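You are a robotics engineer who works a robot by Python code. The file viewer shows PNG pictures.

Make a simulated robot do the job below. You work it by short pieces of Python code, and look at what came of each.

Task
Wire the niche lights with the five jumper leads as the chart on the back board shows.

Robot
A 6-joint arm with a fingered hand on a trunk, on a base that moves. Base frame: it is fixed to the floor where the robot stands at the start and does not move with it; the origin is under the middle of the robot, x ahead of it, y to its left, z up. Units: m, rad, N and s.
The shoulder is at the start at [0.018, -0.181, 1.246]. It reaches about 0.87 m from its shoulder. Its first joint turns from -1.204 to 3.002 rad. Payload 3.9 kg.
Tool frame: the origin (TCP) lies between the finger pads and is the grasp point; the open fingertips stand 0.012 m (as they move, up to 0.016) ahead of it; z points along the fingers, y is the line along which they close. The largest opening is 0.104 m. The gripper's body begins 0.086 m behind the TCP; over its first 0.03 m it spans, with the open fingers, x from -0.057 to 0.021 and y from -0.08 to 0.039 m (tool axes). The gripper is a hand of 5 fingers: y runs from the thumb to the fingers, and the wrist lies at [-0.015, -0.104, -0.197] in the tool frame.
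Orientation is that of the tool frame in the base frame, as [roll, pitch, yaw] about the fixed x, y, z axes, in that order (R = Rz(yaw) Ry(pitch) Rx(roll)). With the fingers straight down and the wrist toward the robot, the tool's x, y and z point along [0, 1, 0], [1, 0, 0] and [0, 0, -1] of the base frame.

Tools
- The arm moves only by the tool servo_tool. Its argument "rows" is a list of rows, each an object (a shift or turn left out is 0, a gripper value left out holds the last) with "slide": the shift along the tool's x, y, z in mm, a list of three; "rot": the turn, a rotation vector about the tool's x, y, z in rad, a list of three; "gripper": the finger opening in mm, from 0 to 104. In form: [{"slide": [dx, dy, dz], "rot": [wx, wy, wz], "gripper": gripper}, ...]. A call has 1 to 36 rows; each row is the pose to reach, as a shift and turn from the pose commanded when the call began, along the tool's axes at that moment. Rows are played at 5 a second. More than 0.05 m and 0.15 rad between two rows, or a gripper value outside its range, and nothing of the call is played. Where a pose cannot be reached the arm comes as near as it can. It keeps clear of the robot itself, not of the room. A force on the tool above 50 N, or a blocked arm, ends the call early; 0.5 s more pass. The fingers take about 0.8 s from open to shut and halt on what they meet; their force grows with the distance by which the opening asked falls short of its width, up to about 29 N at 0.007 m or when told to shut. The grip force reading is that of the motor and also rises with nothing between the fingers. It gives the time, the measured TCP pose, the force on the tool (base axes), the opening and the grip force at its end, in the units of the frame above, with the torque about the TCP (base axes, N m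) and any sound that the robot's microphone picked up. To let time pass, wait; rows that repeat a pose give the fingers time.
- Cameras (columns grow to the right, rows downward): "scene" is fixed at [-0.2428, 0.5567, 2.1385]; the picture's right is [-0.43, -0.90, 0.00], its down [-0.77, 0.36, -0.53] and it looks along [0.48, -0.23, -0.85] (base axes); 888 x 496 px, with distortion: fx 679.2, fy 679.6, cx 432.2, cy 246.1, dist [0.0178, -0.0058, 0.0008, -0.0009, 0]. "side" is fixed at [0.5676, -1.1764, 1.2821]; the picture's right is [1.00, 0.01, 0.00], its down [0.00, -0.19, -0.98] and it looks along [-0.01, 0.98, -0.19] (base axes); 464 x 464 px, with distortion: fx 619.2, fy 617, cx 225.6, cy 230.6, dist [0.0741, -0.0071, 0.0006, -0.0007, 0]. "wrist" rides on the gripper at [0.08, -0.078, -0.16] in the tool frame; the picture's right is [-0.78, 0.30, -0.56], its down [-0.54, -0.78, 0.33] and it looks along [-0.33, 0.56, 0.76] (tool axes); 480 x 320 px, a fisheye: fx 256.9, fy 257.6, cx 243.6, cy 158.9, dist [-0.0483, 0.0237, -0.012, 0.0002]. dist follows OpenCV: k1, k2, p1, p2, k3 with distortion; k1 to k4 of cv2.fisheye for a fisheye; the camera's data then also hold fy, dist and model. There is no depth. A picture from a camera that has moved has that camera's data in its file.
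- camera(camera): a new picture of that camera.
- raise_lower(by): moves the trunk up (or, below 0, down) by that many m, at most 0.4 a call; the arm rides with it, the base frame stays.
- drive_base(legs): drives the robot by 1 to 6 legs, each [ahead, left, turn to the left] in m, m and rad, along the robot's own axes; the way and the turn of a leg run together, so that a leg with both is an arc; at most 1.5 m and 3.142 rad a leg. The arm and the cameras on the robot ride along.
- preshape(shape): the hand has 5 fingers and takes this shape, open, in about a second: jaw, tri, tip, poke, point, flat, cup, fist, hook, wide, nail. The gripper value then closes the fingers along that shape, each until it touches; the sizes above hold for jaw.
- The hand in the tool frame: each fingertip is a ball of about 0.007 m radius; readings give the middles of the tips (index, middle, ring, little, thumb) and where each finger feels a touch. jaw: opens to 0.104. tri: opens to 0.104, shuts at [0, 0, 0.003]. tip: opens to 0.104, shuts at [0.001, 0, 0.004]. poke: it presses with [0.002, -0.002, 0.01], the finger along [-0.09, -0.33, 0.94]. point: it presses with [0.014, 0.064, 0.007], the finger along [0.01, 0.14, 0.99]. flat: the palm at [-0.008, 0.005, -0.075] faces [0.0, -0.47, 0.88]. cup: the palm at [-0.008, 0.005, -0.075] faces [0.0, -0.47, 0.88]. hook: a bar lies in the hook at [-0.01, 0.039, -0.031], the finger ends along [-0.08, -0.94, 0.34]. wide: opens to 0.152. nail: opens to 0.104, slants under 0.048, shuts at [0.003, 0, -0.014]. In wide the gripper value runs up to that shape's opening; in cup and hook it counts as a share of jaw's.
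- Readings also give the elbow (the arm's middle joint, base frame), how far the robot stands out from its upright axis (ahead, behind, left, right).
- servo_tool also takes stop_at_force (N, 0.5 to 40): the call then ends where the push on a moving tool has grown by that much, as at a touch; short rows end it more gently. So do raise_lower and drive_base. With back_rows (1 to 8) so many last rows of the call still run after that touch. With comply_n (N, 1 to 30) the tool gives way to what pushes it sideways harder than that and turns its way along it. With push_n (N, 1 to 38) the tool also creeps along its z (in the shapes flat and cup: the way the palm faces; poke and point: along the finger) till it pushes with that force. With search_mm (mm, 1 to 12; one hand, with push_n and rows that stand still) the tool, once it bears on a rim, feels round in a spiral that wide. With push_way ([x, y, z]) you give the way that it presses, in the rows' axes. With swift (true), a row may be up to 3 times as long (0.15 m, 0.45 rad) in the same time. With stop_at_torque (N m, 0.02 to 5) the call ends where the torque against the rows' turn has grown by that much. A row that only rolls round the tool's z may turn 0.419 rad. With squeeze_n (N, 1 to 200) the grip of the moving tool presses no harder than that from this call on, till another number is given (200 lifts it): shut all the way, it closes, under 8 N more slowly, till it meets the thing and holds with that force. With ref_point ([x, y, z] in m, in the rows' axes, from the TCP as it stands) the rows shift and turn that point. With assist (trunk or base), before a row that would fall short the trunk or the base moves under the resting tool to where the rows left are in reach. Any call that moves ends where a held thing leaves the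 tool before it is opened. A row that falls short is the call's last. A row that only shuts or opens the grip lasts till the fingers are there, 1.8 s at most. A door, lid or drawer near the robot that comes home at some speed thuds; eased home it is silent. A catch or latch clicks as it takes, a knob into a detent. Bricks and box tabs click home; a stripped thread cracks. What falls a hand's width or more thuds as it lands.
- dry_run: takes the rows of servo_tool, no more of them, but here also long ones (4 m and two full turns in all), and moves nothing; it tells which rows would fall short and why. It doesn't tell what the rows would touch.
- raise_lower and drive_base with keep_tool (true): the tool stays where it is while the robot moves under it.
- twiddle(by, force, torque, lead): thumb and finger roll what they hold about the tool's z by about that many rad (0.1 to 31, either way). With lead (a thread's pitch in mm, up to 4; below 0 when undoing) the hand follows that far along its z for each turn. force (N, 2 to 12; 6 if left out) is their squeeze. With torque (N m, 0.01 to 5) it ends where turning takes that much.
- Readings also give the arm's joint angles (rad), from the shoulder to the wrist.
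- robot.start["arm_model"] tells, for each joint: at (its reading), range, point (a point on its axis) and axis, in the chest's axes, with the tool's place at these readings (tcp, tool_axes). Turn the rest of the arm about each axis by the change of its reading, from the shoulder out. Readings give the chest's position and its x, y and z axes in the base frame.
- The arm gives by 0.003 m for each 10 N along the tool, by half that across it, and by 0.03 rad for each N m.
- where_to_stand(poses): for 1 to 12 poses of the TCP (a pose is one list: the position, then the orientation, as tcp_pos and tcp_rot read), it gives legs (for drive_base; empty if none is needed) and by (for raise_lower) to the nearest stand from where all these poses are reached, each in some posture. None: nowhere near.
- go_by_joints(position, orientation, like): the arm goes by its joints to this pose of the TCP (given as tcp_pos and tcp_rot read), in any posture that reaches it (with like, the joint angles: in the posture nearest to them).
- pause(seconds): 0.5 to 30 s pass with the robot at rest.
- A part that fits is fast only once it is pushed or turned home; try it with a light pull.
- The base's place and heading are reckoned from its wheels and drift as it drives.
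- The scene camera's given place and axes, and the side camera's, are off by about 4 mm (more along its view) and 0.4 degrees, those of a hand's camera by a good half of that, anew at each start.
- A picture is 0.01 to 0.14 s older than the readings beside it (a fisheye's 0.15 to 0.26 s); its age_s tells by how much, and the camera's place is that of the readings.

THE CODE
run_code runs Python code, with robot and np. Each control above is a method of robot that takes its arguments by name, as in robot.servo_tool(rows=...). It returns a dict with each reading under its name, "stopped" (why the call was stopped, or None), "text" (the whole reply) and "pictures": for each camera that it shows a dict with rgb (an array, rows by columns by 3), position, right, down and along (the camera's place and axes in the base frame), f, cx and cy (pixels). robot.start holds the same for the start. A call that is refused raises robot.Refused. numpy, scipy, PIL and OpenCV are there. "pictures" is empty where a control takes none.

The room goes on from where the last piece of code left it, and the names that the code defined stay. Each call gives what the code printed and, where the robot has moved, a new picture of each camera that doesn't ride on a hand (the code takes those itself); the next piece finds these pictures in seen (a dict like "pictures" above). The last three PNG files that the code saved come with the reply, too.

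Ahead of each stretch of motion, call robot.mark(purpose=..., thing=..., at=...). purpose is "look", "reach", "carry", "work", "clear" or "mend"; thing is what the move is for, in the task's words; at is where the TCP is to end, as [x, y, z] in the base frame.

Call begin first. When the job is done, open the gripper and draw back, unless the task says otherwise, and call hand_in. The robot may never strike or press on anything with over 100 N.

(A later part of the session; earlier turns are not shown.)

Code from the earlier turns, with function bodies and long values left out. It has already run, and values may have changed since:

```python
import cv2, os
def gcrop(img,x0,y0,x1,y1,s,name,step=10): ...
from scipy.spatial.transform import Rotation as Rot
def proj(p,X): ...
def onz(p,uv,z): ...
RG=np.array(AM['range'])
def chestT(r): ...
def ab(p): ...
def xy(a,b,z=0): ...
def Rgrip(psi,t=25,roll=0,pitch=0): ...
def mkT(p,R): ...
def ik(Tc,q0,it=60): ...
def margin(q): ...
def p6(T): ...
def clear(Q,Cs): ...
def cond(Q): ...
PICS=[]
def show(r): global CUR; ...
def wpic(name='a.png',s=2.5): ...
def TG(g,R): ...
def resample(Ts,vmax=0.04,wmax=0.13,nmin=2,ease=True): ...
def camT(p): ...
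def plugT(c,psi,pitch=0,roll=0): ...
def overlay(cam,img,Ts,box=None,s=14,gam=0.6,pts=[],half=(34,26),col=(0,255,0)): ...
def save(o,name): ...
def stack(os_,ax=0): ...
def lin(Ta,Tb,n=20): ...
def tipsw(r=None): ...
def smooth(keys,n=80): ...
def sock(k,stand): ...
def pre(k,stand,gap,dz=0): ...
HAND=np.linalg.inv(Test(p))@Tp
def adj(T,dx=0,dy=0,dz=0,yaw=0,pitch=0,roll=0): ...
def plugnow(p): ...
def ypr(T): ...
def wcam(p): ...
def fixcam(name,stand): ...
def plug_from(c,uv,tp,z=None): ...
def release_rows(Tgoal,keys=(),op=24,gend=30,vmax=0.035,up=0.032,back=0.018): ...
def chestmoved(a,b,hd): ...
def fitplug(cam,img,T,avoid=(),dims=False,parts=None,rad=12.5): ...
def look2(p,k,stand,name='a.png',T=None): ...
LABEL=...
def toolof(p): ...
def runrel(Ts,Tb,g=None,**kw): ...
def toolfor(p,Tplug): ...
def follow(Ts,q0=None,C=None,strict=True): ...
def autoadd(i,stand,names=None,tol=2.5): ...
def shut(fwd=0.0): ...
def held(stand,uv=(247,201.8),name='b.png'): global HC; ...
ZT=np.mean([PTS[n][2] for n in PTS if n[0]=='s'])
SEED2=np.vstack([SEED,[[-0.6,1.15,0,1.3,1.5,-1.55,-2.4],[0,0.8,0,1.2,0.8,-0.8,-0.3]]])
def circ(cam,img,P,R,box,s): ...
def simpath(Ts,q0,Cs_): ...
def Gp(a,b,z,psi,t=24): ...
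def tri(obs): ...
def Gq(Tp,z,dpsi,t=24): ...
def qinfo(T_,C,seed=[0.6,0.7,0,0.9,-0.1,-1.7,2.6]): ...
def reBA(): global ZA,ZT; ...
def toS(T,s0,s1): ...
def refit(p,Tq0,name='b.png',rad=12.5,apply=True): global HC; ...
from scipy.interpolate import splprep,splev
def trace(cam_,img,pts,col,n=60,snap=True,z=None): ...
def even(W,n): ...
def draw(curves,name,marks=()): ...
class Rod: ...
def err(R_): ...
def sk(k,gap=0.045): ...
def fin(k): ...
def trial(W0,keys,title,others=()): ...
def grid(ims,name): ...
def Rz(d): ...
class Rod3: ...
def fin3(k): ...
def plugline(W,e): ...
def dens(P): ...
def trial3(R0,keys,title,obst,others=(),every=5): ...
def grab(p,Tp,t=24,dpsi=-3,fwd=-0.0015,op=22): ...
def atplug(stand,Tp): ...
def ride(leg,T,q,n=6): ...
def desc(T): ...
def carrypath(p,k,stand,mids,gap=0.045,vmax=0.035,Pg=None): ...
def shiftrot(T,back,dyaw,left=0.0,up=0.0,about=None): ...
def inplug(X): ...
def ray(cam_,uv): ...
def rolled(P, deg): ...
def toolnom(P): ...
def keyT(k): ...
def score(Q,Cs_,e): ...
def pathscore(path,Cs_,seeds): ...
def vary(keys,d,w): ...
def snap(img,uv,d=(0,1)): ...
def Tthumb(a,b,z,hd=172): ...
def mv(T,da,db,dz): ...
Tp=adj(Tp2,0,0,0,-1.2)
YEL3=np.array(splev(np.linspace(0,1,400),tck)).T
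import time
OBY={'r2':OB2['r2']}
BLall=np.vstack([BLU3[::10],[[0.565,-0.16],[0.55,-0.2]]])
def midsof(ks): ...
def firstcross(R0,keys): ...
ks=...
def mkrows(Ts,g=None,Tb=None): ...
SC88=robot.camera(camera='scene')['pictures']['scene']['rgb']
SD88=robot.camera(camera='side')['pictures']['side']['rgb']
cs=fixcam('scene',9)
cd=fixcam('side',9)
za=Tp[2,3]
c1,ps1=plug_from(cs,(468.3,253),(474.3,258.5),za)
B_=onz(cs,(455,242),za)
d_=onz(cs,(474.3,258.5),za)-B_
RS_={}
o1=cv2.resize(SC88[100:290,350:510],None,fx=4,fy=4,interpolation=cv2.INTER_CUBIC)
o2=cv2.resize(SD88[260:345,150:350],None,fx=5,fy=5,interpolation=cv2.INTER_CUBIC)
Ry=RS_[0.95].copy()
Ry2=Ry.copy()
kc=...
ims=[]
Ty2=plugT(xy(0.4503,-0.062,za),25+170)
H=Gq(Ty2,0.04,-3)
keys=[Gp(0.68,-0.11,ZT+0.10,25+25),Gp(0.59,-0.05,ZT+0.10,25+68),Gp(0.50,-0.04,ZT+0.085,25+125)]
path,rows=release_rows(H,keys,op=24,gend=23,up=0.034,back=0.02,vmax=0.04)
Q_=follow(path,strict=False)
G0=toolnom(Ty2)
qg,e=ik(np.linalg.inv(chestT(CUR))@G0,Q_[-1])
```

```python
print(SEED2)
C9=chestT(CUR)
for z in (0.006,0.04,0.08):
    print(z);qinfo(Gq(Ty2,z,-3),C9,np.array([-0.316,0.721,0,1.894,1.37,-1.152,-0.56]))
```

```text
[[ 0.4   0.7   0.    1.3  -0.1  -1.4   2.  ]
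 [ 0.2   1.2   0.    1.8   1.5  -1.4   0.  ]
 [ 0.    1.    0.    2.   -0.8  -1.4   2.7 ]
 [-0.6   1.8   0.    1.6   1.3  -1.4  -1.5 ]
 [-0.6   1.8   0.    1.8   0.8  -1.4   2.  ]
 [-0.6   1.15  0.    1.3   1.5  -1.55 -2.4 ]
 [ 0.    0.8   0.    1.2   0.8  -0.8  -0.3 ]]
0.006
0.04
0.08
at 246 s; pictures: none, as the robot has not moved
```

```python
for z in (0.006,0.04,0.08):
    q_,e=ik(np.linalg.inv(C9)@Gq(Ty2,z,-3),np.array([-0.316,0.721,0,1.894,1.37,-1.152,-0.56]));print(z,q_.round(2),round(e,4),cond(q_[None]).round(3),margin(q_).round(2),[c.round(3) for c in clear(q_[None],C9[None])])
print(Q_[::2].round(2))
print(RG)
```

```text
0.006 [-0.67  1.1   0.    1.92  1.72 -0.61 -0.59] 0.0 [0.049] 0.48 [array([0.178]), array([0.079])]
0.04 [-0.83  1.43  0.    2.    2.08 -0.35 -0.72] 0.0 [0.018] 0.32 [array([0.202]), array([0.113])]
0.08 [-0.91  1.79  0.    1.88  2.68 -0.4  -1.47] 0.2014 [0.005] 0.19 [array([0.199]), array([0.148])]
[[ 0.43  0.55  0.    0.84 -0.26 -1.44  2.38]
 [ 0.38  0.56  0.    0.97 -0.22 -1.52  2.38]
 [ 0.18  0.61  0.    1.33 -0.14 -1.65  2.33]
 [-0.05  0.63  0.    1.68 -0.12 -1.65  2.26]
 [-0.22  0.64  0.    1.88 -0.13 -1.57  2.17]
 [-0.36  0.66  0.    2.01 -0.13 -1.43  2.07]
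 [-0.48  0.71  0.    2.09 -0.11 -1.27  1.97]
 [-0.62  0.82  0.    2.15 -0.08 -1.07  1.93]
 [-0.83  1.07  0.    2.15 -0.14 -0.81  2.08]
 [-1.06  1.37  0.    2.05 -0.54 -0.49  2.57]
 [-1.04  1.34  0.    1.94 -0.74 -0.26  2.57]
 [-1.1   1.3   0.    1.97 -0.17 -0.12  1.77]
 [-1.08  1.35  0.    1.9  -0.23  0.07  1.7 ]
 [-1.15  1.52  0.    1.98  0.52  0.18  0.87]
 [-1.15  1.67  0.    1.96  0.68  0.29  0.68]]
[[-1.1519  2.9671]
 [-0.4014  2.5656]
 [ 0.      0.    ]
 [ 0.0349  2.5133]
 [-2.8623  2.8623]
 [-2.0071  2.0071]
 [-3.002   3.002 ]]
at 246 s; pictures: none, as the robot has not moved
```

```python
def ypath(Ty,kk,rl=-22,hov=0.025):
    G0=toolnom(Ty);ms=midsof(kk);ms[-1]=rolled(ms[-1],rl*0.8);ms[-2]=rolled(ms[-2],rl*0.3)
    k1=G0.copy();k1[2,3]+=hov-0.006
    return resample(smooth([G0,k1]+[toolnom(m) for m in ms]+[toolnom(rolled(pre('C',9,0.04),rl))]),vmax=0.035)+[toolnom(rolled(pre('C',9,g_),rl)) for g_ in (0.02,0,-0.018)]
qg=np.array([-0.67,1.1,0,1.92,1.72,-0.61,-0.59])
for nm,kk in {'low':[(0.462,-0.035,.038,150),(0.505,0.0,.055,105),(0.60,0.015,.075,55),(0.70,0.01,.075,14)],
              'low2':[(0.458,-0.03,.035,152),(0.49,0.01,.05,112),(0.59,0.02,.07,60),(0.70,0.01,.075,15)]}.items():
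    pp=ypath(Ty2,kk);print(nm,end=' ');Q_=follow(pp,q0=qg,strict=False);print(cond(Q_)[:12].round(3))
kk=[(0.465,-0.04,.05,148),(0.52,-0.01,.07,100),(0.61,0.005,.08,52),(0.70,0.008,.075,14)]
pp=ypath(Ty2,kk,hov=0.04)
Gs=[(a_,b_,h_) for a_ in np.arange(0.0,0.126,0.025) for b_ in np.arange(-0.16,0.12,0.025) for h_ in np.arange(20,75,5)]
Cs_=np.array([chestmoved(*g) for g in Gs])
s_=pathscore(pp,Cs_,SEED2)
for j in np.argsort(-s_)[:12]: print(np.round(Gs[j],3),s_[j].round(2))
```

```text
low follow: n 29 err 0.0 margin 0.26 cond 0.016 self 0.033 room 0.079 maxstep 0.52 q_end [ 0.67  0.4   0.    0.71 -0.12 -1.35  2.46]
[0.033 0.016 0.023 0.03  0.036 0.041 0.047 0.055 0.062 0.069 0.074 0.079]
low2 follow: n 29 err 0.0 margin 0.31 cond 0.021 self 0.033 room 0.079 maxstep 0.46 q_end [ 0.67  0.4   0.    0.71 -0.12 -1.35  2.46]
[0.033 0.021 0.032 0.04  0.047 0.054 0.062 0.068 0.073 0.077 0.081 0.084]
[ 0.05  -0.135 60.   ] 0.25
[ 0.05 -0.16 65.  ] 0.24
[ 0.05  -0.085 55.   ] 0.22
[ 0.05 -0.01 45.  ] 0.21
[ 0.075 -0.16  65.   ] 0.21
[ 0.05 -0.06 50.  ] 0.19
[ 0.05   0.065 35.   ] 0.19
[ 0.075 -0.085 55.   ] 0.18
[ 0.05 -0.11 55.  ] 0.16
[ 0.05   0.015 40.   ] 0.16
[ 0.075 -0.11  60.   ] 0.16
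[ 0.075  0.065 35.   ] 0.16
at 246 s; pictures: none, as the robot has not moved
```

```python
for z in (0.006,0.015,0.025,0.035):
    o=[]
    for t_ in (20,24,28,32,36):
        q_,e=ik(np.linalg.inv(C9)@Gq(Ty2,z,-3,t_),qg);o.append((t_,round(q_[5],2),round(float(cond(q_[None])[0]),3)))
    print(z,[tuple(float(x) for x in u) for u in o])
for z in (0.025,0.035):
    o=[]
    for rl in (-10,-5,5,10):
        P_=rolled(plugT(Ty2[:3,3]+[0,0,z-0.006],ypr(Ty2)[0]),rl)
        q_,e=ik(np.linalg.inv(C9)@toolnom(P_),qg);o.append((rl,round(q_[5],2),round(float(cond(q_[None])[0]),3)))
    print('roll',z,[tuple(float(x) for x in u) for u in o])
```

```text
0.006 [(20.0, -0.54, 0.045), (24.0, -0.61, 0.049), (28.0, -0.7, 0.056), (32.0, -0.8, 0.062), (36.0, -0.89, 0.068)]
0.015 [(20.0, -0.48, 0.039), (24.0, -0.56, 0.043), (28.0, -0.66, 0.049), (32.0, -0.76, 0.056), (36.0, -0.86, 0.063)]
0.025 [(20.0, -0.38, 0.029), (24.0, -0.49, 0.034), (28.0, -0.6, 0.041), (32.0, -0.71, 0.049), (36.0, -0.82, 0.057)]
0.035 [(20.0, -0.25, 0.014), (24.0, -0.4, 0.023), (28.0, -0.53, 0.032), (32.0, -0.66, 0.041), (36.0, -0.78, 0.05)]
roll 0.025 [(-10.0, -0.72, 0.046), (-5.0, -0.58, 0.041), (5.0, -0.46, 0.029), (10.0, -0.49, 0.032)]
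roll 0.035 [(-10.0, -0.64, 0.036), (-5.0, -0.48, 0.029), (5.0, -0.4, 0.022), (10.0, -0.46, 0.027)]
at 246 s; pictures: none, as the robot has not moved
```

```python
H=Gq(Ty2,0.033,-3,33)
keys=[Gp(0.69,-0.105,ZT+0.095,25+22),Gp(0.60,-0.03,ZT+0.095,25+63,26),Gp(0.515,-0.005,ZT+0.08,25+110,29),Gp(0.463,-0.035,ZT+0.052,25+150,33)]
path,rows=release_rows(H,keys,op=24,gend=23,up=0.034,back=0.02,vmax=0.04)
Q_=follow(path,strict=False);print(len(rows),cond(Q_).round(3))
d=robot.dry_run(rows=rows);print(d['text'][:500])
def pitched(P,deg): return P@mkT([0,0,0],Rot.from_euler('y',-deg,degrees=True).as_matrix())   # positive: nose up
G0=toolnom(Ty2)
def cmids(Ty):
    a0,b0,_=ab(Ty[:3,3]);h0=ypr(Ty)[0]-25;h0+=360*(h0<0)
    ms=midsof([(a0+0.002,b0+0.005,.026,h0-4),(0.465,-0.03,.05,148),(0.52,0.005,.07,102),(0.61,0.015,.08,54),(0.70,0.01,.075,14)])
    return [rolled(pitched(m,pt),rl) for m,pt,rl in zip(ms,(4,7,5,2,0),(-4,-9,-12,-16,-20))]
pp=resample(smooth([G0]+[toolnom(m) for m in cmids(Ty2)]+[toolnom(rolled(pre('C',9,0.04),-22))]),vmax=0.035)+[toolnom(rolled(pre('C',9,g_),-22)) for g_ in (0.02,0,-0.018)]
Q_=follow(pp,q0=qg,strict=False);print(cond(Q_).round(3))
```

```text
follow: n 29 err 0.0 margin 0.25 cond 0.003 self 0.079 room 0.092 maxstep 1.14 q_end [-0.64  1.2   0.    1.85  2.06 -0.7  -0.72]
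29 [0.065 0.065 0.074 0.081 0.09  0.091 0.09  0.087 0.085 0.083 0.082 0.079 0.076 0.07  0.064 0.058 0.051 0.045 0.039 0.033 0.028 0.025 0.022 0.019 0.003 0.018
 0.031 0.041 0.045]
would fall short: row 26, 27, 28, 29 (row 26: joint 1 at its end (1 is at the shoulder); short by 0.007 m and 0.07 rad; another posture of the arm reaches the last pose; with assist the robot looks for a place from which the rows are in reach)
fingertips at the last pose, as now bent (base frame): [[0.43, 0.142, 0.872], [0.468, 0.139, 0.904], [0.485, 0.14, 0.901], [0.497, 0.141, 0.898], [0.435, 0.12, 0.875]]
follow: n 29 err 0.0 margin 0.33 cond 0.027 self 0.049 room 0.079 maxstep 0.33 q_end [ 0.67  0.4   0.    0.71 -0.12 -1.35  2.46]
[0.044 0.035 0.031 0.032 0.027 0.029 0.032 0.037 0.044 0.05  0.056 0.061 0.065 0.07  0.074 0.079 0.084 0.089 0.094 0.099 0.103 0.107 0.109 0.107 0.1   0.094
 0.084 0.071 0.056]
at 246 s; pictures: scene, side
```

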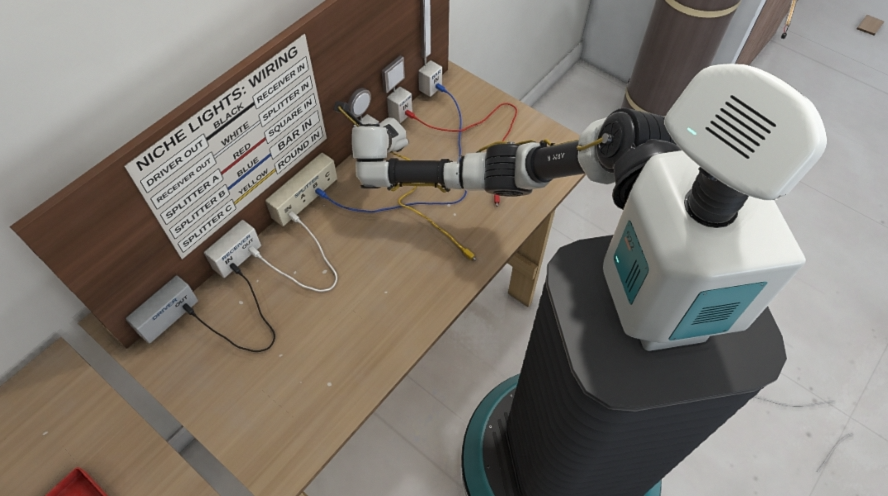

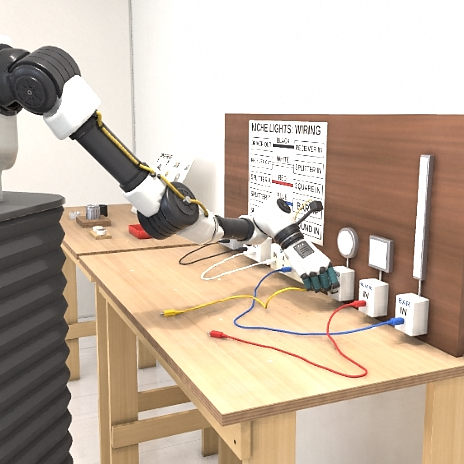

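```python
def KP(a_,b_,h_,ps,pt=0,rl=0): return rolled(pitched(plugT(xy(a_,b_,ZT+h_),ps+25),pt),rl)
def evalpath(pp,q0,C=C9):
    q=np.array(q0,float);Qs=[];Ci=np.linalg.inv(C)
    for T in pp:
        q,e=ik(Ci@T,q);Qs.append(q)
        if e>2e-3: return -1,None
    Qs=np.array(Qs);c1,c2=clear(Qs,np.tile(C,(len(Qs),1,1)))
    st=np.abs(np.diff(np.vstack([q0,Qs]),axis=0)).max()
    return min(cond(Qs).min()*10,c1.min()*12,min(margin(q) for q in Qs)*1.6,0.72-st),Qs
rng=np.random.default_rng(1)
H=toolnom(KP(0.4503,-0.062,0.033,170,8,-3))
def mk(x): return [KP(0.60+x[0],-0.0+x[1],0.085,60,0,x[2]*200),KP(0.51+x[3],0.02+x[4],0.062,108,x[5]*200,x[6]*200),KP(0.462+x[7],-0.012+x[8],0.04,148,x[9]*200,x[10]*200)]
def fobj(x):
    pp=resample(smooth([toolnom(KP(0.69,-0.09,0.095,22))]+[toolnom(m) for m in mk(x)]+[H]),vmax=0.04)
    s,_=evalpath(pp,np.array([0.1,0.62,0,1.45,-0.15,-1.65,2.3]) if False else qA);return s-0.3*np.sum(x**2)
qA,_=ik(np.linalg.inv(C9)@toolnom(KP(0.69,-0.09,0.095,22)),np.array([0.1,0.62,0,1.45,-0.15,-1.65,2.3]))
x=np.zeros(11);x[[6,10]]=-0.05;best=fobj(x);print(best);t0=time.time()
while time.time()-t0<25:
    y_=x+rng.normal(size=11)*0.008*(rng.random(11)<0.4);y_[[2,5,6,9,10]]=np.clip(y_[[2,5,6,9,10]],-0.08,0.06);f_=fobj(y_)
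    if f_>best: x,best=y_,f_
print(best,x.round(3))
```

```text
0.382082645260943
0.4364354514774128 [-0.001  0.004 -0.     0.001  0.002 -0.002 -0.004  0.011  0.02   0.018 -0.01 ]
at 246 s; pictures: none, as the robot has not moved
```

```python
keys=[toolnom(KP(0.69,-0.09,0.095,22))]+[toolnom(m) for m in mk(x)]
path,rows=release_rows(H,keys,op=24,gend=23,up=0.034,back=0.02,vmax=0.04)
Q_=follow(path,strict=False);print(len(rows),cond(Q_).round(3))
d=robot.dry_run(rows=rows);print(d['text'][:500])
print(np.round([np.r_[ab(T_[:3,3])[:2],T_[2,3]-ZT] for T_ in path[-12:]],3))
```

```text
follow: n 29 err 0.0 margin 0.31 cond 0.044 self 0.037 room 0.092 maxstep 0.27 q_end [-0.64  1.22  0.    1.89  1.94 -0.7  -0.59]
29 [0.065 0.065 0.074 0.081 0.091 0.093 0.094 0.095 0.096 0.097 0.098 0.097 0.095 0.091 0.088 0.084 0.08  0.077 0.075 0.073 0.073 0.073 0.073 0.068 0.061 0.055
 0.049 0.045 0.044]
every row is in reach
fingertips at the last pose, as now bent (base frame): [[0.433, 0.143, 0.874], [0.469, 0.142, 0.907], [0.486, 0.143, 0.905], [0.499, 0.144, 0.902], [0.438, 0.121, 0.878]]
[[ 0.527  0.022  0.056]
 [ 0.516  0.023  0.052]
 [ 0.507  0.023  0.048]
 [ 0.499  0.022  0.044]
 [ 0.491  0.021  0.039]
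 [ 0.483  0.019  0.035]
 [ 0.477  0.015  0.031]
 [ 0.473  0.009  0.029]
 [ 0.466 -0.007  0.025]
 [ 0.457 -0.029  0.023]
 [ 0.451 -0.05   0.022]
 [ 0.448 -0.061  0.022]]
at 246 s; pictures: scene, side
```

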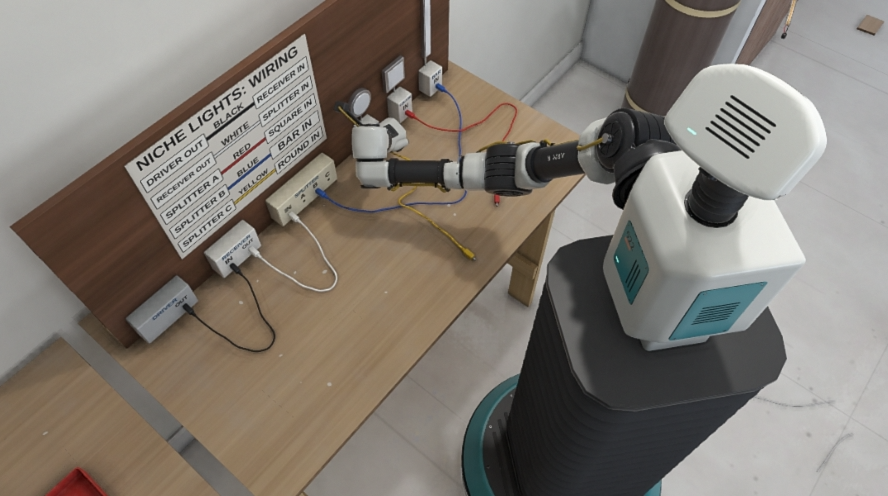

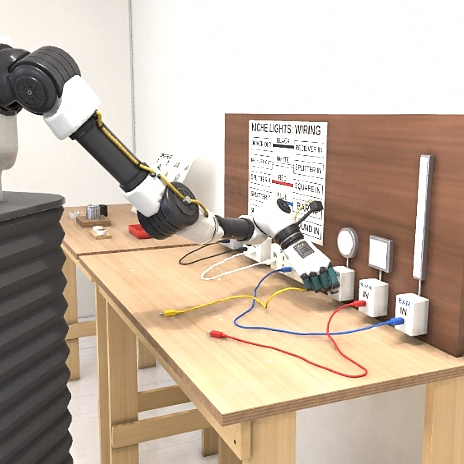

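```python
robot.mark(purpose="clear",thing="first plug of the yellow lead, seated in ROUND IN",at=[float(v) for v in CUR['tcp_pos']])
r=robot.servo_tool(rows=rows[:2],squeeze_n=14)
robot.mark(purpose="reach",thing="second plug of the yellow lead",at=[float(Ty2[0,3]),float(Ty2[1,3]),float(ZT)])
r=robot.servo_tool(rows=rows[2:]);show(r)
p=wpic(None);i=len(PICS)-1;autoadd(i,9,tol=3.5);cam=wcam(p)
save(overlay(cam,p['rgb'],[Ty2],(160,130,340,260),5,gam=.8,pts=tipsw()[[0,4]]),'a.png')
```

```text
t 254.4 stop None | abz [ 0.4472 -0.0634  0.8616] F abz [ 0.   0.3 -0.3] open 0.0236 gf 0.2 
   q [-0.675, 1.258, 0.0, 1.918, 1.963, -0.654, -0.581] base [0.0539, 0.0127, 1.268]
    ["joints allow a turn about the tool's z of: [0.175, -1.222]"]
pic 89
89 [('s1', [0.3, -0.4], 'ok'), ('s2', [-0.3, 0.9], 'ok'), ('s3', [-0.4, 0.6], 'ok'), ('s4', [-0.4, 0.6], 'ok'), ('s5', [-0.2, 0.8], 'ok'), ('s6', [0.1, 1.0], 'ok'), ('s9', [1.0, 0.8], 'ok')]
at 254 s; pictures: scene, side, a.png
```

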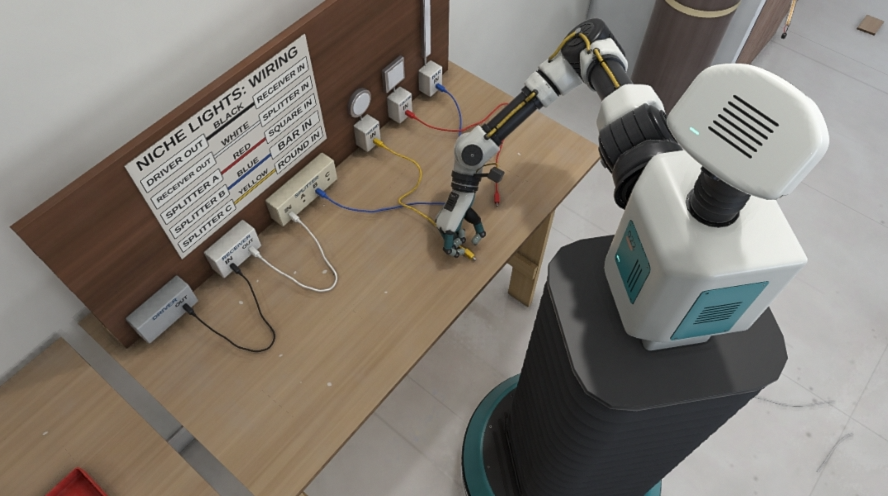

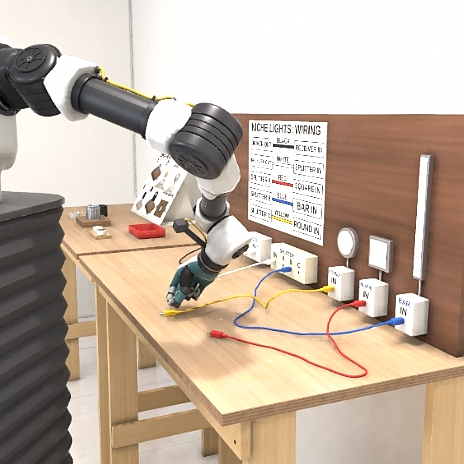

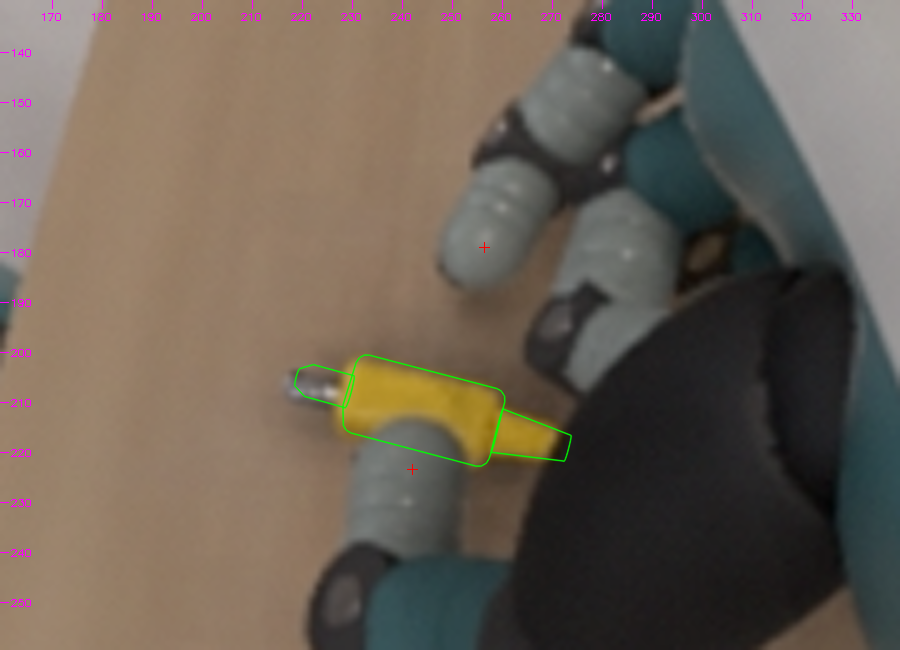

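```python
Tp=fitplug(cam,p['rgb'],adj(Ty2,1.2,1.0,0,1.5),proj(cam,tipsw()[[0,4]]),rad=13)
print(ab(Tp[:3,3]),ypr(Tp)[0]-25+360)
save(overlay(cam,p['rgb'],[Tp],(200,170,300,240),9,gam=.8,pts=tipsw()[[0,4]]),'a.png')
Tb=toolof(p);R=Rgrip(ypr(Tp)[0]-3,24);X=Tp[:3,3]-0.002*Tp[:3,0];g=lambda z:TG([X[0],X[1],ZT+0.009+z],R)
pth=resample(lin(Tb,g(0.010)),vmax=0.014,wmax=0.06,ease=False,nmin=1)+[g(z) for z in (0.006,0.003,0.001,-0.001,-0.003,-0.005)]
Q_=follow(pth);print(cond(Q_).round(3));print(robot.dry_run(rows=mkrows(pth,Tb=Tb))['text'][:200])
```

```text
fit [ 0.33 -0.27 -1.04] -0.2545
[ 0.4487 -0.0625  0.8439] 169.4
follow: n 9 err 0.0 margin 0.42 cond 0.038 self 0.177 room 0.077 maxstep 0.07 q_end [-0.67  1.09  0.    1.92  1.71 -0.61 -0.58]
[0.04  0.039 0.038 0.042 0.044 0.046 0.047 0.048 0.05 ]
every row is in reach
fingertips at the last pose, as now bent (base frame): [[0.43, 0.154, 0.842], [0.458, 0.136, 0.868], [0.476, 0.137, 0.869], [0.489, 0.138, 0.871], [0.438, 0.117, 0.844]]
at 254 s; pictures: scene, side, a.png
```

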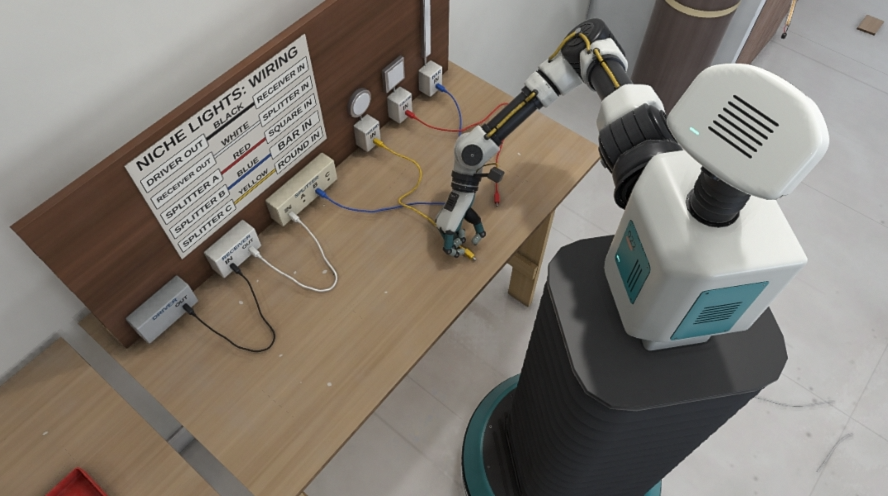

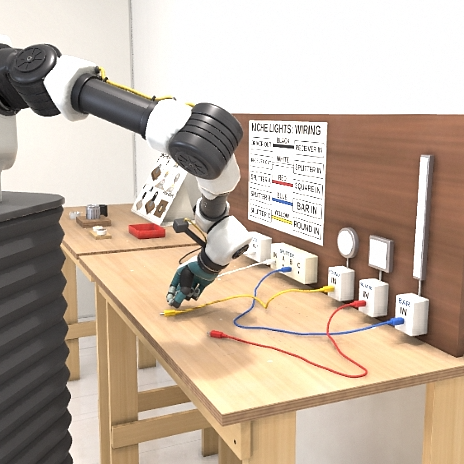

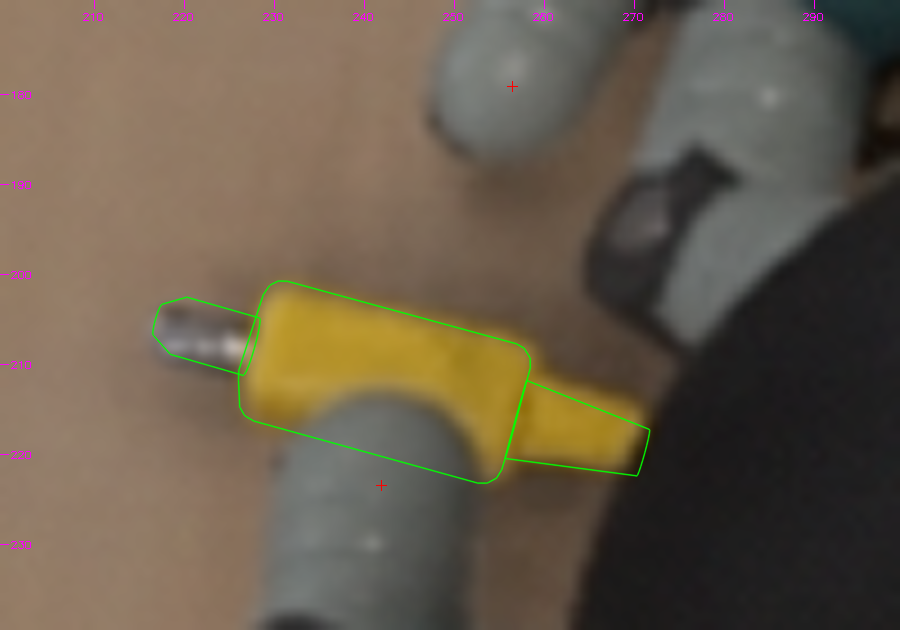

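```python
SD89=np.mean([robot.camera(camera='side')['pictures']['side']['rgb'].astype(float) for _ in range(4)],0).astype(np.uint8)
cd=fixcam('side',9)
outs=[]
for pt in (0,-3,-6):
    Tt=pitched(adj(Tp,0,0,abs(pt)*0.22),pt)
    outs.append(overlay(cd,SD89,[Tt],(155,303,195,320),24,gam=1.4))
save(stack(outs),'a.png')
```

```text
at 254 s; pictures: a.png
```

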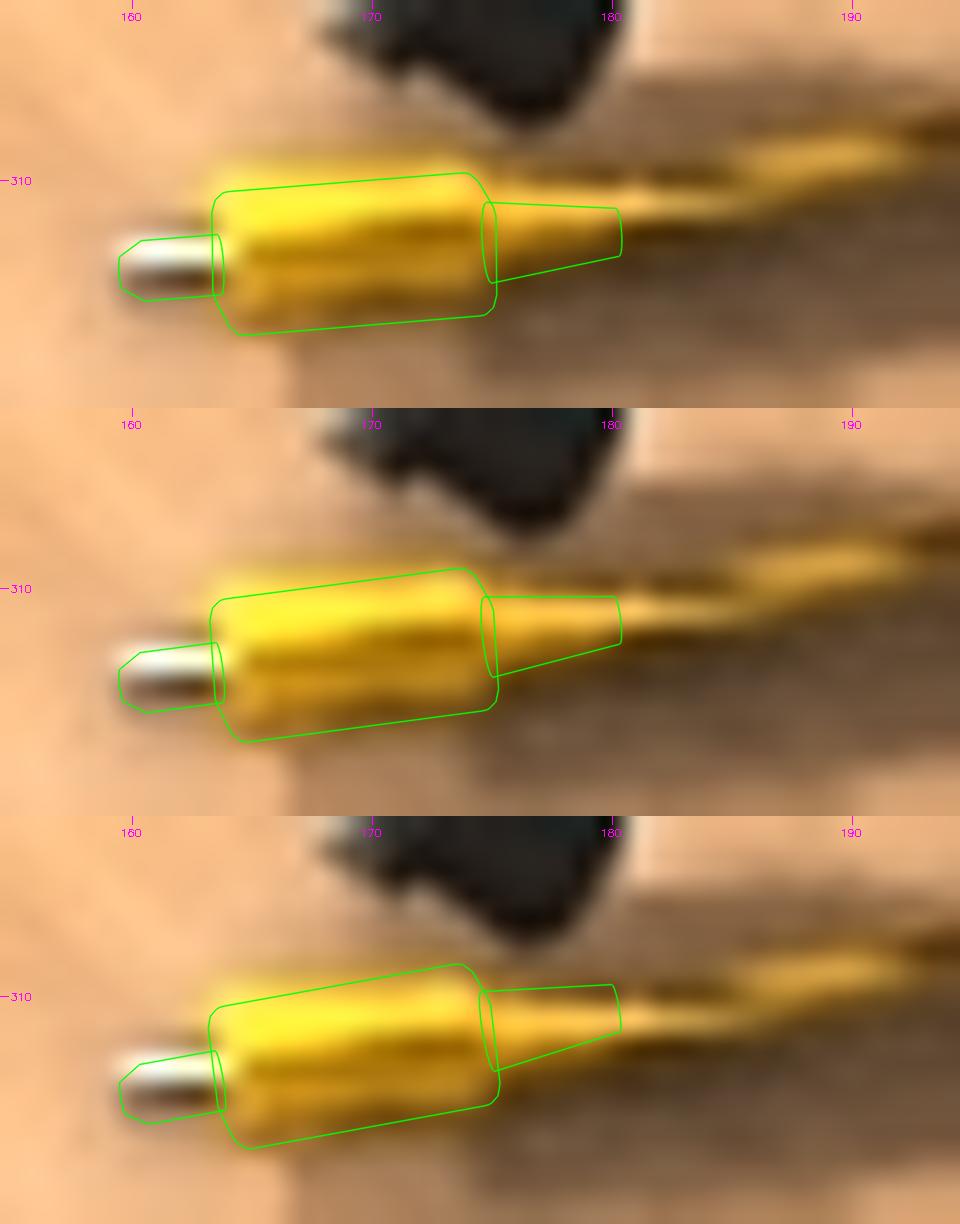

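```python
Tp=adj(Tp,0,0,0,1.2)
Tb=toolof(p);R=Rgrip(ypr(Tp)[0]-3,24);X=Tp[:3,3]-0.0028*Tp[:3,0];g=lambda z:TG([X[0],X[1],ZT+0.009+z],R)
pth=resample(lin(Tb,g(0.010)),vmax=0.014,wmax=0.06,ease=False,nmin=1)+[g(z) for z in (0.006,0.003,0.001,-0.001,-0.003,-0.005)]
follow(pth);r=runrel(pth,Tb,(22,22),stop_at_force=3);print('tips over table',(tipsw()[[0,4],2]-ZT).round(4))
p,Tq=atplug(9,Tp)
```

```text
follow: n 9 err 0.0 margin 0.44 cond 0.041 self 0.176 room 0.077 maxstep 0.07 q_end [-0.65  1.08  0.    1.91  1.72 -0.64 -0.6 ]
t 256.8 stop stopped in row 9: the force on the tool changed by as much as was asked; the commanded pose now lies on the row's line, as far along as the tool got | abz [ 0.4467 -0.062   0.8347] F abz [-0.3  0.6  1.6] open 0.0219 gf 0.0 
   q [-0.686, 1.124, 0.0, 1.941, 1.721, -0.599, -0.572] base [0.0539, 0.0127, 1.268]
    ['touch: [[-0.0025, 0.0204, -0.0087], -, -, -, [-0.0018, -0.0212, -0.0077]]', "joints allow a turn about the tool's z of: [2.094, -1.396]", "stopped in row 9: the force on the tool changed by as much as was asked; the commanded pose now lies on the row's line, as far along as the tool got"]
tips over table [0.0092 0.0115]
pic 90
90 [('s1', [0.1, -1.3], 'ok'), ('s2', [-0.2, 0.8], 'ok'), ('s3', [0.0, 0.7], 'ok'), ('s4', [-0.0, 0.6], 'ok'), ('s5', [-0.1, 0.6], 'ok'), ('s6', [-0.2, 0.9], 'ok')]
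fit [ 0.39  0.63 -1.1 ] -0.2509
plug px [246.2256 200.9852] yaw in hand 1.0
at 257 s; pictures: scene, side, a.png
```

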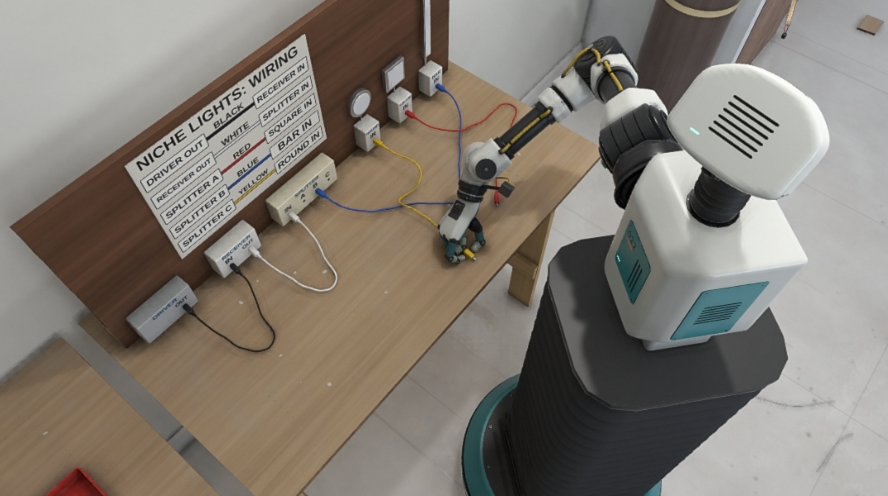

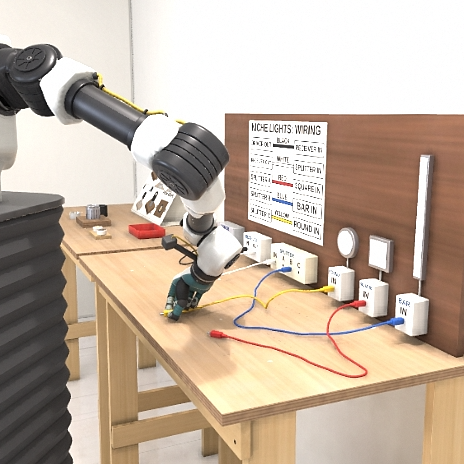

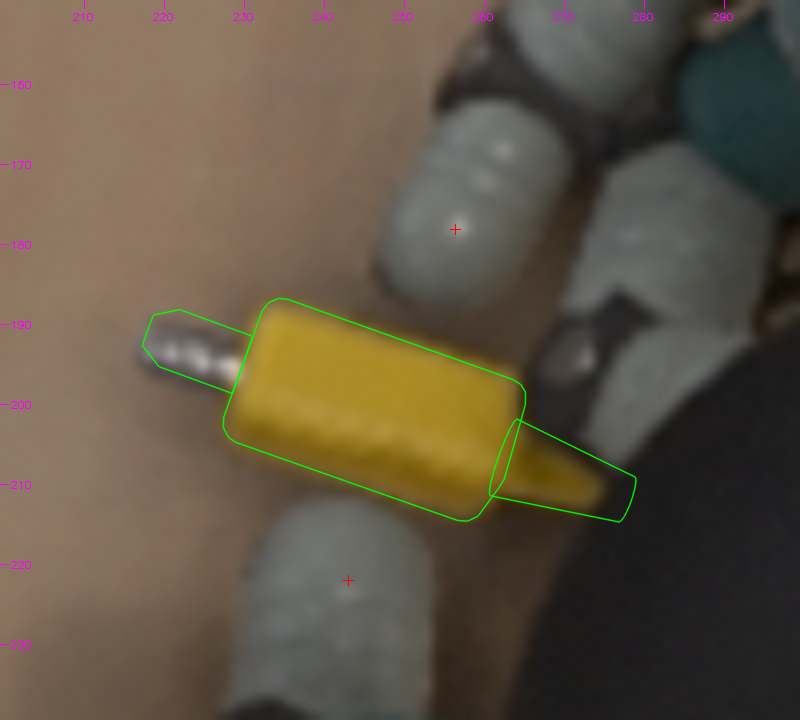

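```python
r=shut(-0.0003)
p=held(9)
```

```text
t 258.7 stop None | abz [ 0.4467 -0.0621  0.8343] F abz [ 0.1 -0.7  3. ] open 0.0077 gf 5.5 
   q [-0.684, 1.122, 0.0, 1.939, 1.721, -0.6, -0.576] base [0.0539, 0.0127, 1.268]
    ['mean force: [-0.22, -0.05, 2.42]', 'touch: [[0.0016, 0.0065, -0.0096], -, -, -, [0.0024, -0.007, -0.0126]]', "joints allow a turn about the tool's z of: [2.094, -1.396]"]
[0.0042, 0.0102, -0.0139] [0.0035, -0.0123, -0.0154] tips over table [0.0098 0.0109]
pic 91
91 [('s1', [0.3, -1.4], 'ok'), ('s2', [-0.1, 0.7], 'ok'), ('s3', [0.0, 0.6], 'ok'), ('s4', [0.0, 0.5], 'ok'), ('s5', [-0.2, 0.6], 'ok'), ('s6', [-0.2, 0.9], 'ok')]
axis over table by the pinch 0.005
fit [0.69 0.89 1.73] -0.2311
plug px [245.7862 202.5948] yaw in hand 6.4 in tool [ 0.003  -0.0018 -0.0103]
at 259 s; pictures: scene, side, b.png
```

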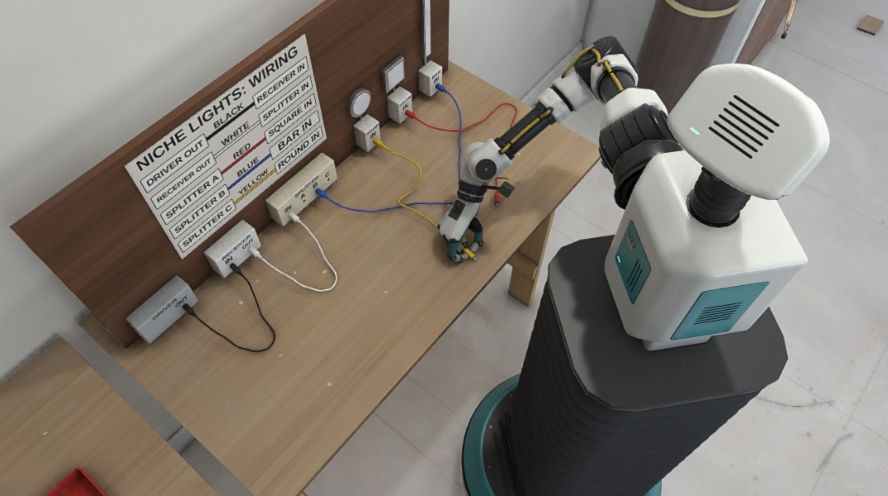

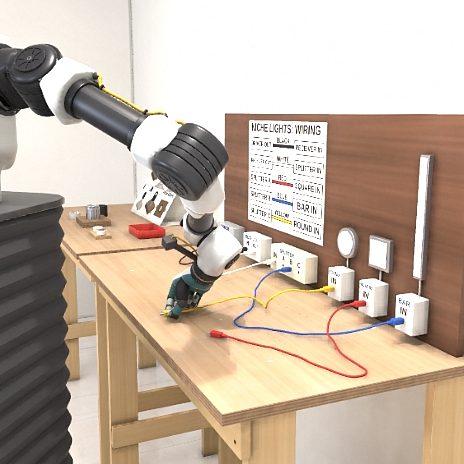

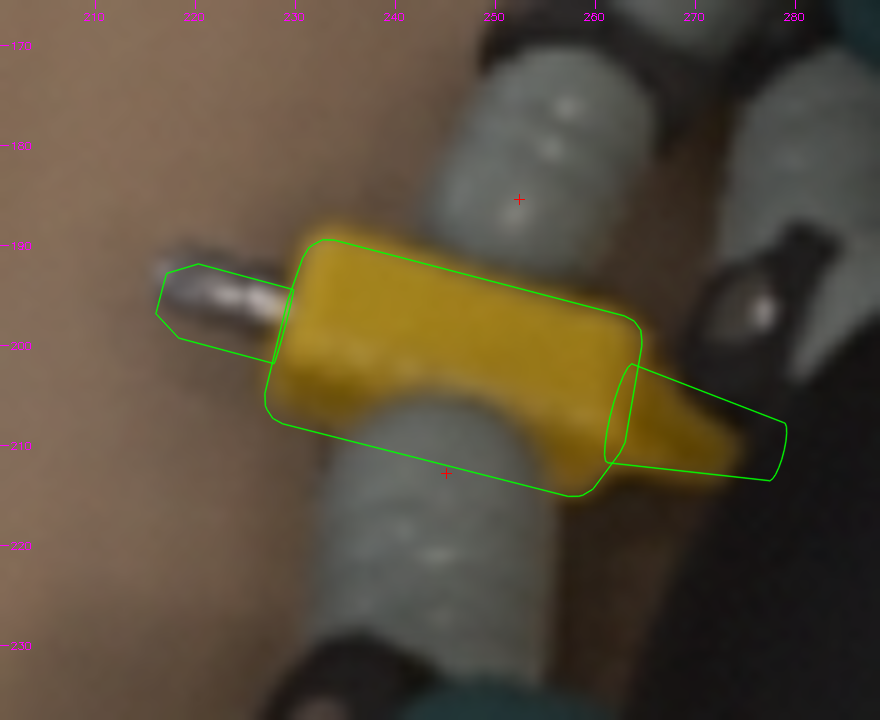

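```python
Tq=adj(plugnow(p),0,-0.5,0,-3);HC=np.linalg.inv(camT(wcam(p)))@Tq
SC91=seen['scene']['rgb'].copy();SD91=seen['side']['rgb'].copy()
gcrop(SC91,300,170,420,230,9,'a.png');gcrop(SD91,235,255,315,315,12,'b.png')
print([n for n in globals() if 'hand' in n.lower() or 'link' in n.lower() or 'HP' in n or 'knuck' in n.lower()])
```

```text
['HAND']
at 259 s; pictures: a.png, b.png
```

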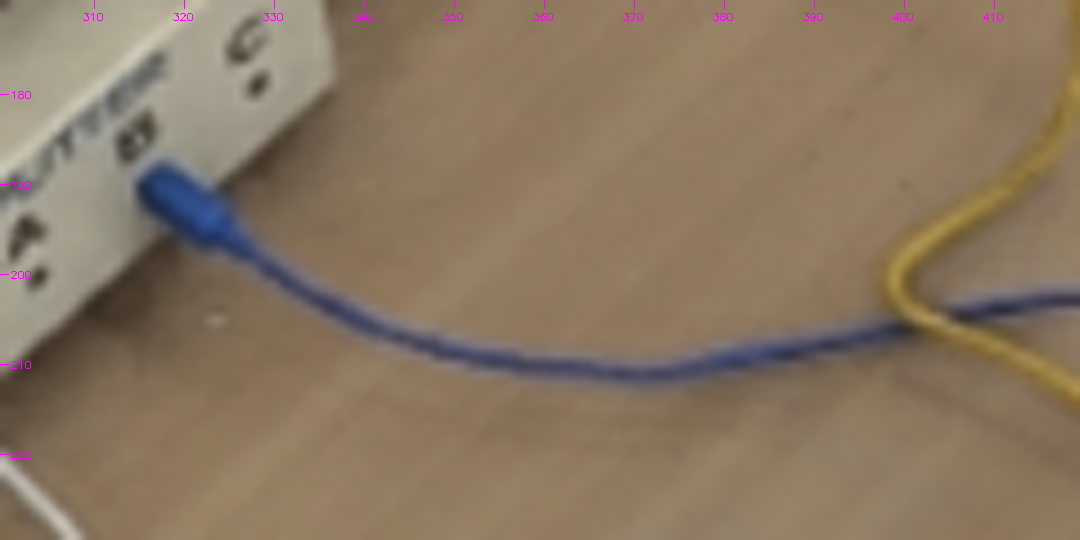

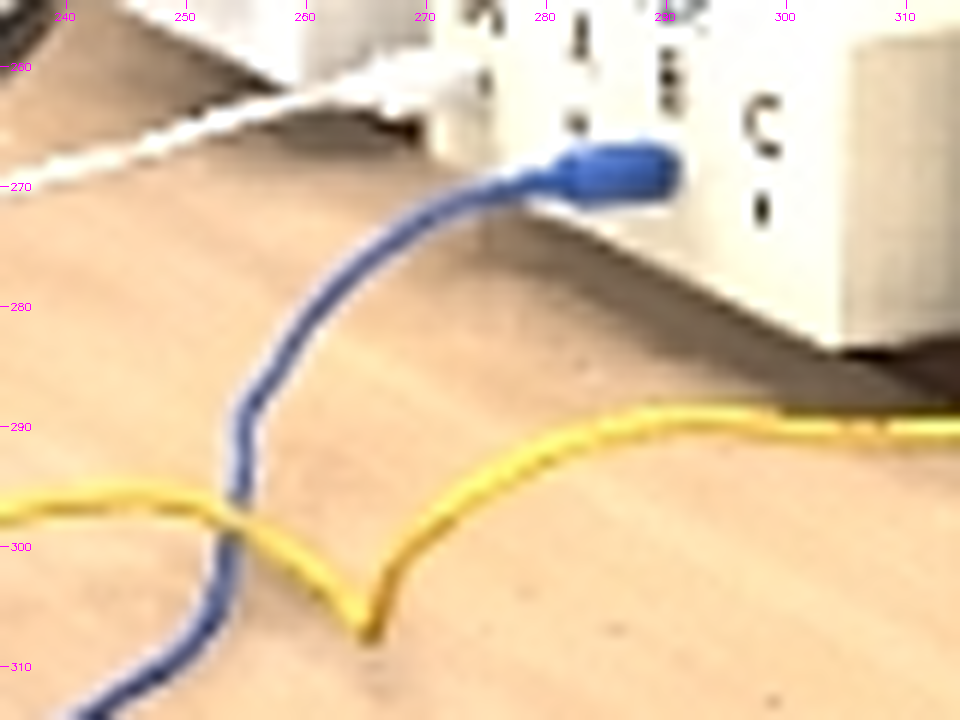

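```python
sidepts=np.array([(286,269),(280,269.7),(275,270.7),(270,272.8),(265,276.2),(260,281.7),(255,289),(254.3,297),(252,306),(245,312.5)])
tck,_=splprep(sidepts.T,s=0,k=2);SP=np.array(splev(np.linspace(0,1,300),tck)).T
for u in [(320,192),(327,197.5),(335,203),(345,207.3),(355,209.7),(372,211),(385,208.8)]:
    zs=np.arange(0,0.06,0.0005);ds=[np.linalg.norm(SP-proj(cd,onz(cs,u,ZT+z)),axis=1).min() for z in zs];z=zs[int(np.argmin(ds))]
    print(u,ab(onz(cs,u,ZT+z))[:2].round(3),z.round(3),round(min(ds),2))
print('C',ab(sock('C',9)[0]),'B',ab(sock('B',9)[0]))
print(np.round(HAND,3) if isinstance(HAND,np.ndarray) else HAND)
Pn=plugnow(p);a0,b0,_=ab(Pn[:3,3]);h0=ypr(Pn)[0]-25+360;print(a0,b0,h0)
def cpath(ms,Pg):
    Tb=toolof(p);k0=Tb.copy();k0[2,3]+=0.008
    return [k0]+resample(smooth([k0]+[toolfor(p,m) for m in ms]+[toolfor(p,Pg)]),vmax=0.035)
ms=[KP(a0+0.003,b0+0.012,.026,h0-4,3,-3),KP(0.468,0.0,.042,148,3,-4),KP(0.512,0.02,.063,108,0,-5),KP(0.60,0.015,.082,58,0,-11),KP(0.695,0.006,.078,15,0,-19)]
pth=cpath(ms,rolled(pre('C',9,0.04,0.002),-22));Q_=follow(pth,strict=False);print(cond(Q_).round(3))
print(robot.dry_run(rows=mkrows(pth,Tb=toolof(p)))['text'][:400])
```

```text
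(320, 192) [0.805 0.034] 0.045 0.23
(327, 197.5) [0.782 0.035] 0.044 0.04
(335, 203) [0.759 0.034] 0.04 0.1
(345, 207.3) [0.737 0.026] 0.034 0.09
(355, 209.7) [0.718 0.013] 0.026 0.05
(372, 211) [ 0.689 -0.012] 0.018 0.12
(385, 208.8) [ 0.673 -0.039] 0.01 0.04
C [ 0.8158 -0.0058  0.8836] B [0.8169 0.0341 0.8836]
[[ 0.906 -0.005  0.423 -0.002]
 [-0.003 -1.    -0.005 -0.003]
 [ 0.423  0.003 -0.906  0.008]
 [ 0.     0.     0.     1.   ]]
0.4479137101252663 -0.06407320310205308 170.9
follow: n 27 err 0.0 margin 0.32 cond 0.041 self 0.046 room 0.089 maxstep 0.28 q_end [ 0.43  0.39  0.    1.14 -0.08 -1.57  2.53]
[0.042 0.041 0.043 0.054 0.062 0.065 0.066 0.067 0.068 0.069 0.071 0.073 0.074 0.076 0.079 0.081 0.085 0.089 0.093 0.097 0.1   0.104 0.107 0.108 0.107 0.099
 0.094]
every row is in reach
fingertips at the last pose, as now bent (base frame): [[0.688, 0.307, 0.883], [0.661, 0.297, 0.919], [0.644, 0.293, 0.921], [0.633, 0.289, 0.921], [0.679, 0.326, 0.892]]
at 259 s; pictures: scene, side
```

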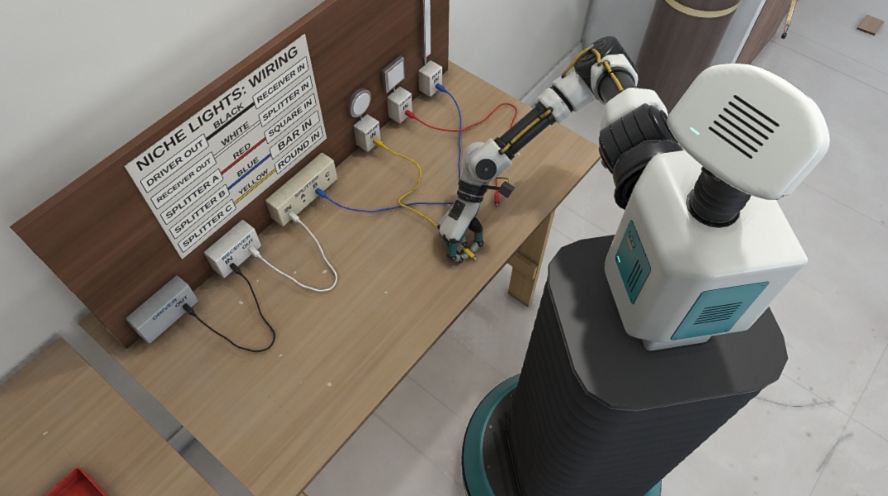

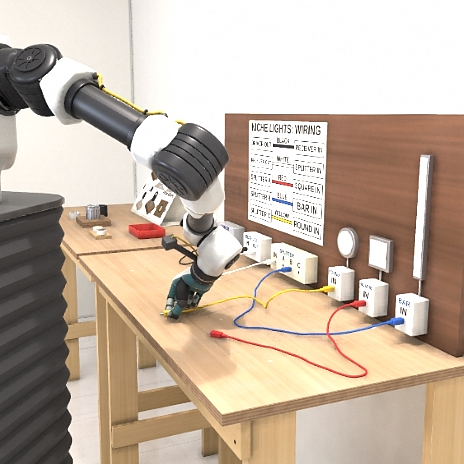

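```python
ms[-1]=KP(0.695,-0.002,.078,14,0,-19);ms[-2]=KP(0.60,0.012,.082,57,0,-11)
pth=cpath(ms,rolled(pre('C',9,0.04,0.002),-22));follow(pth)
robot.mark(purpose="carry",thing="second plug of the yellow lead to "+LABEL['C'],at=[float(v) for v in toolfor(p,rolled(pre('C',9,0),-22))[:3,3]])
r=runrel(pth,toolof(p),squeeze_n=14)
p=wpic(None);PR=p;i=len(PICS)-1;autoadd(i,9,tol=3.5)
look2(p,'C',9,'a.png')
save(cv2.resize(p['rgb'],None,fx=2.5,fy=2.5,interpolation=cv2.INTER_CUBIC),'b.png')
print({k_:(proj(wcam(p),sock(k_,9)[0])*2.5).round(0).tolist() for k_ in ('A','B','C')})
```

```text
follow: n 27 err 0.0 margin 0.31 cond 0.041 self 0.048 room 0.089 maxstep 0.28 q_end [ 0.43  0.39  0.    1.14 -0.08 -1.57  2.53]
t 264.6 stop None | abz [0.756  0.0003 0.8756] F abz [ 0.5 -0.2 -0.2] open 0.0052 gf 6.5 
   q [0.429, 0.379, 0.0, 1.155, -0.091, -1.58, 2.534] base [0.0539, 0.0127, 1.268]
    ['touch: [[0.0008, 0.0048, -0.0104], -, -, -, [0.002, -0.0081, -0.0124]]', "joints allow a turn about the tool's z of: [0.698, -5.934]"]
pic 92
92 [('s13', [-0.2, -0.3], 'ok'), ('s9', [-0.3, -0.8], 'ok')]
{'A': [344.0, 678.0], 'B': [377.0, 558.0], 'C': [418.0, 431.0]}
at 265 s; pictures: scene, side, a.png, b.png
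```

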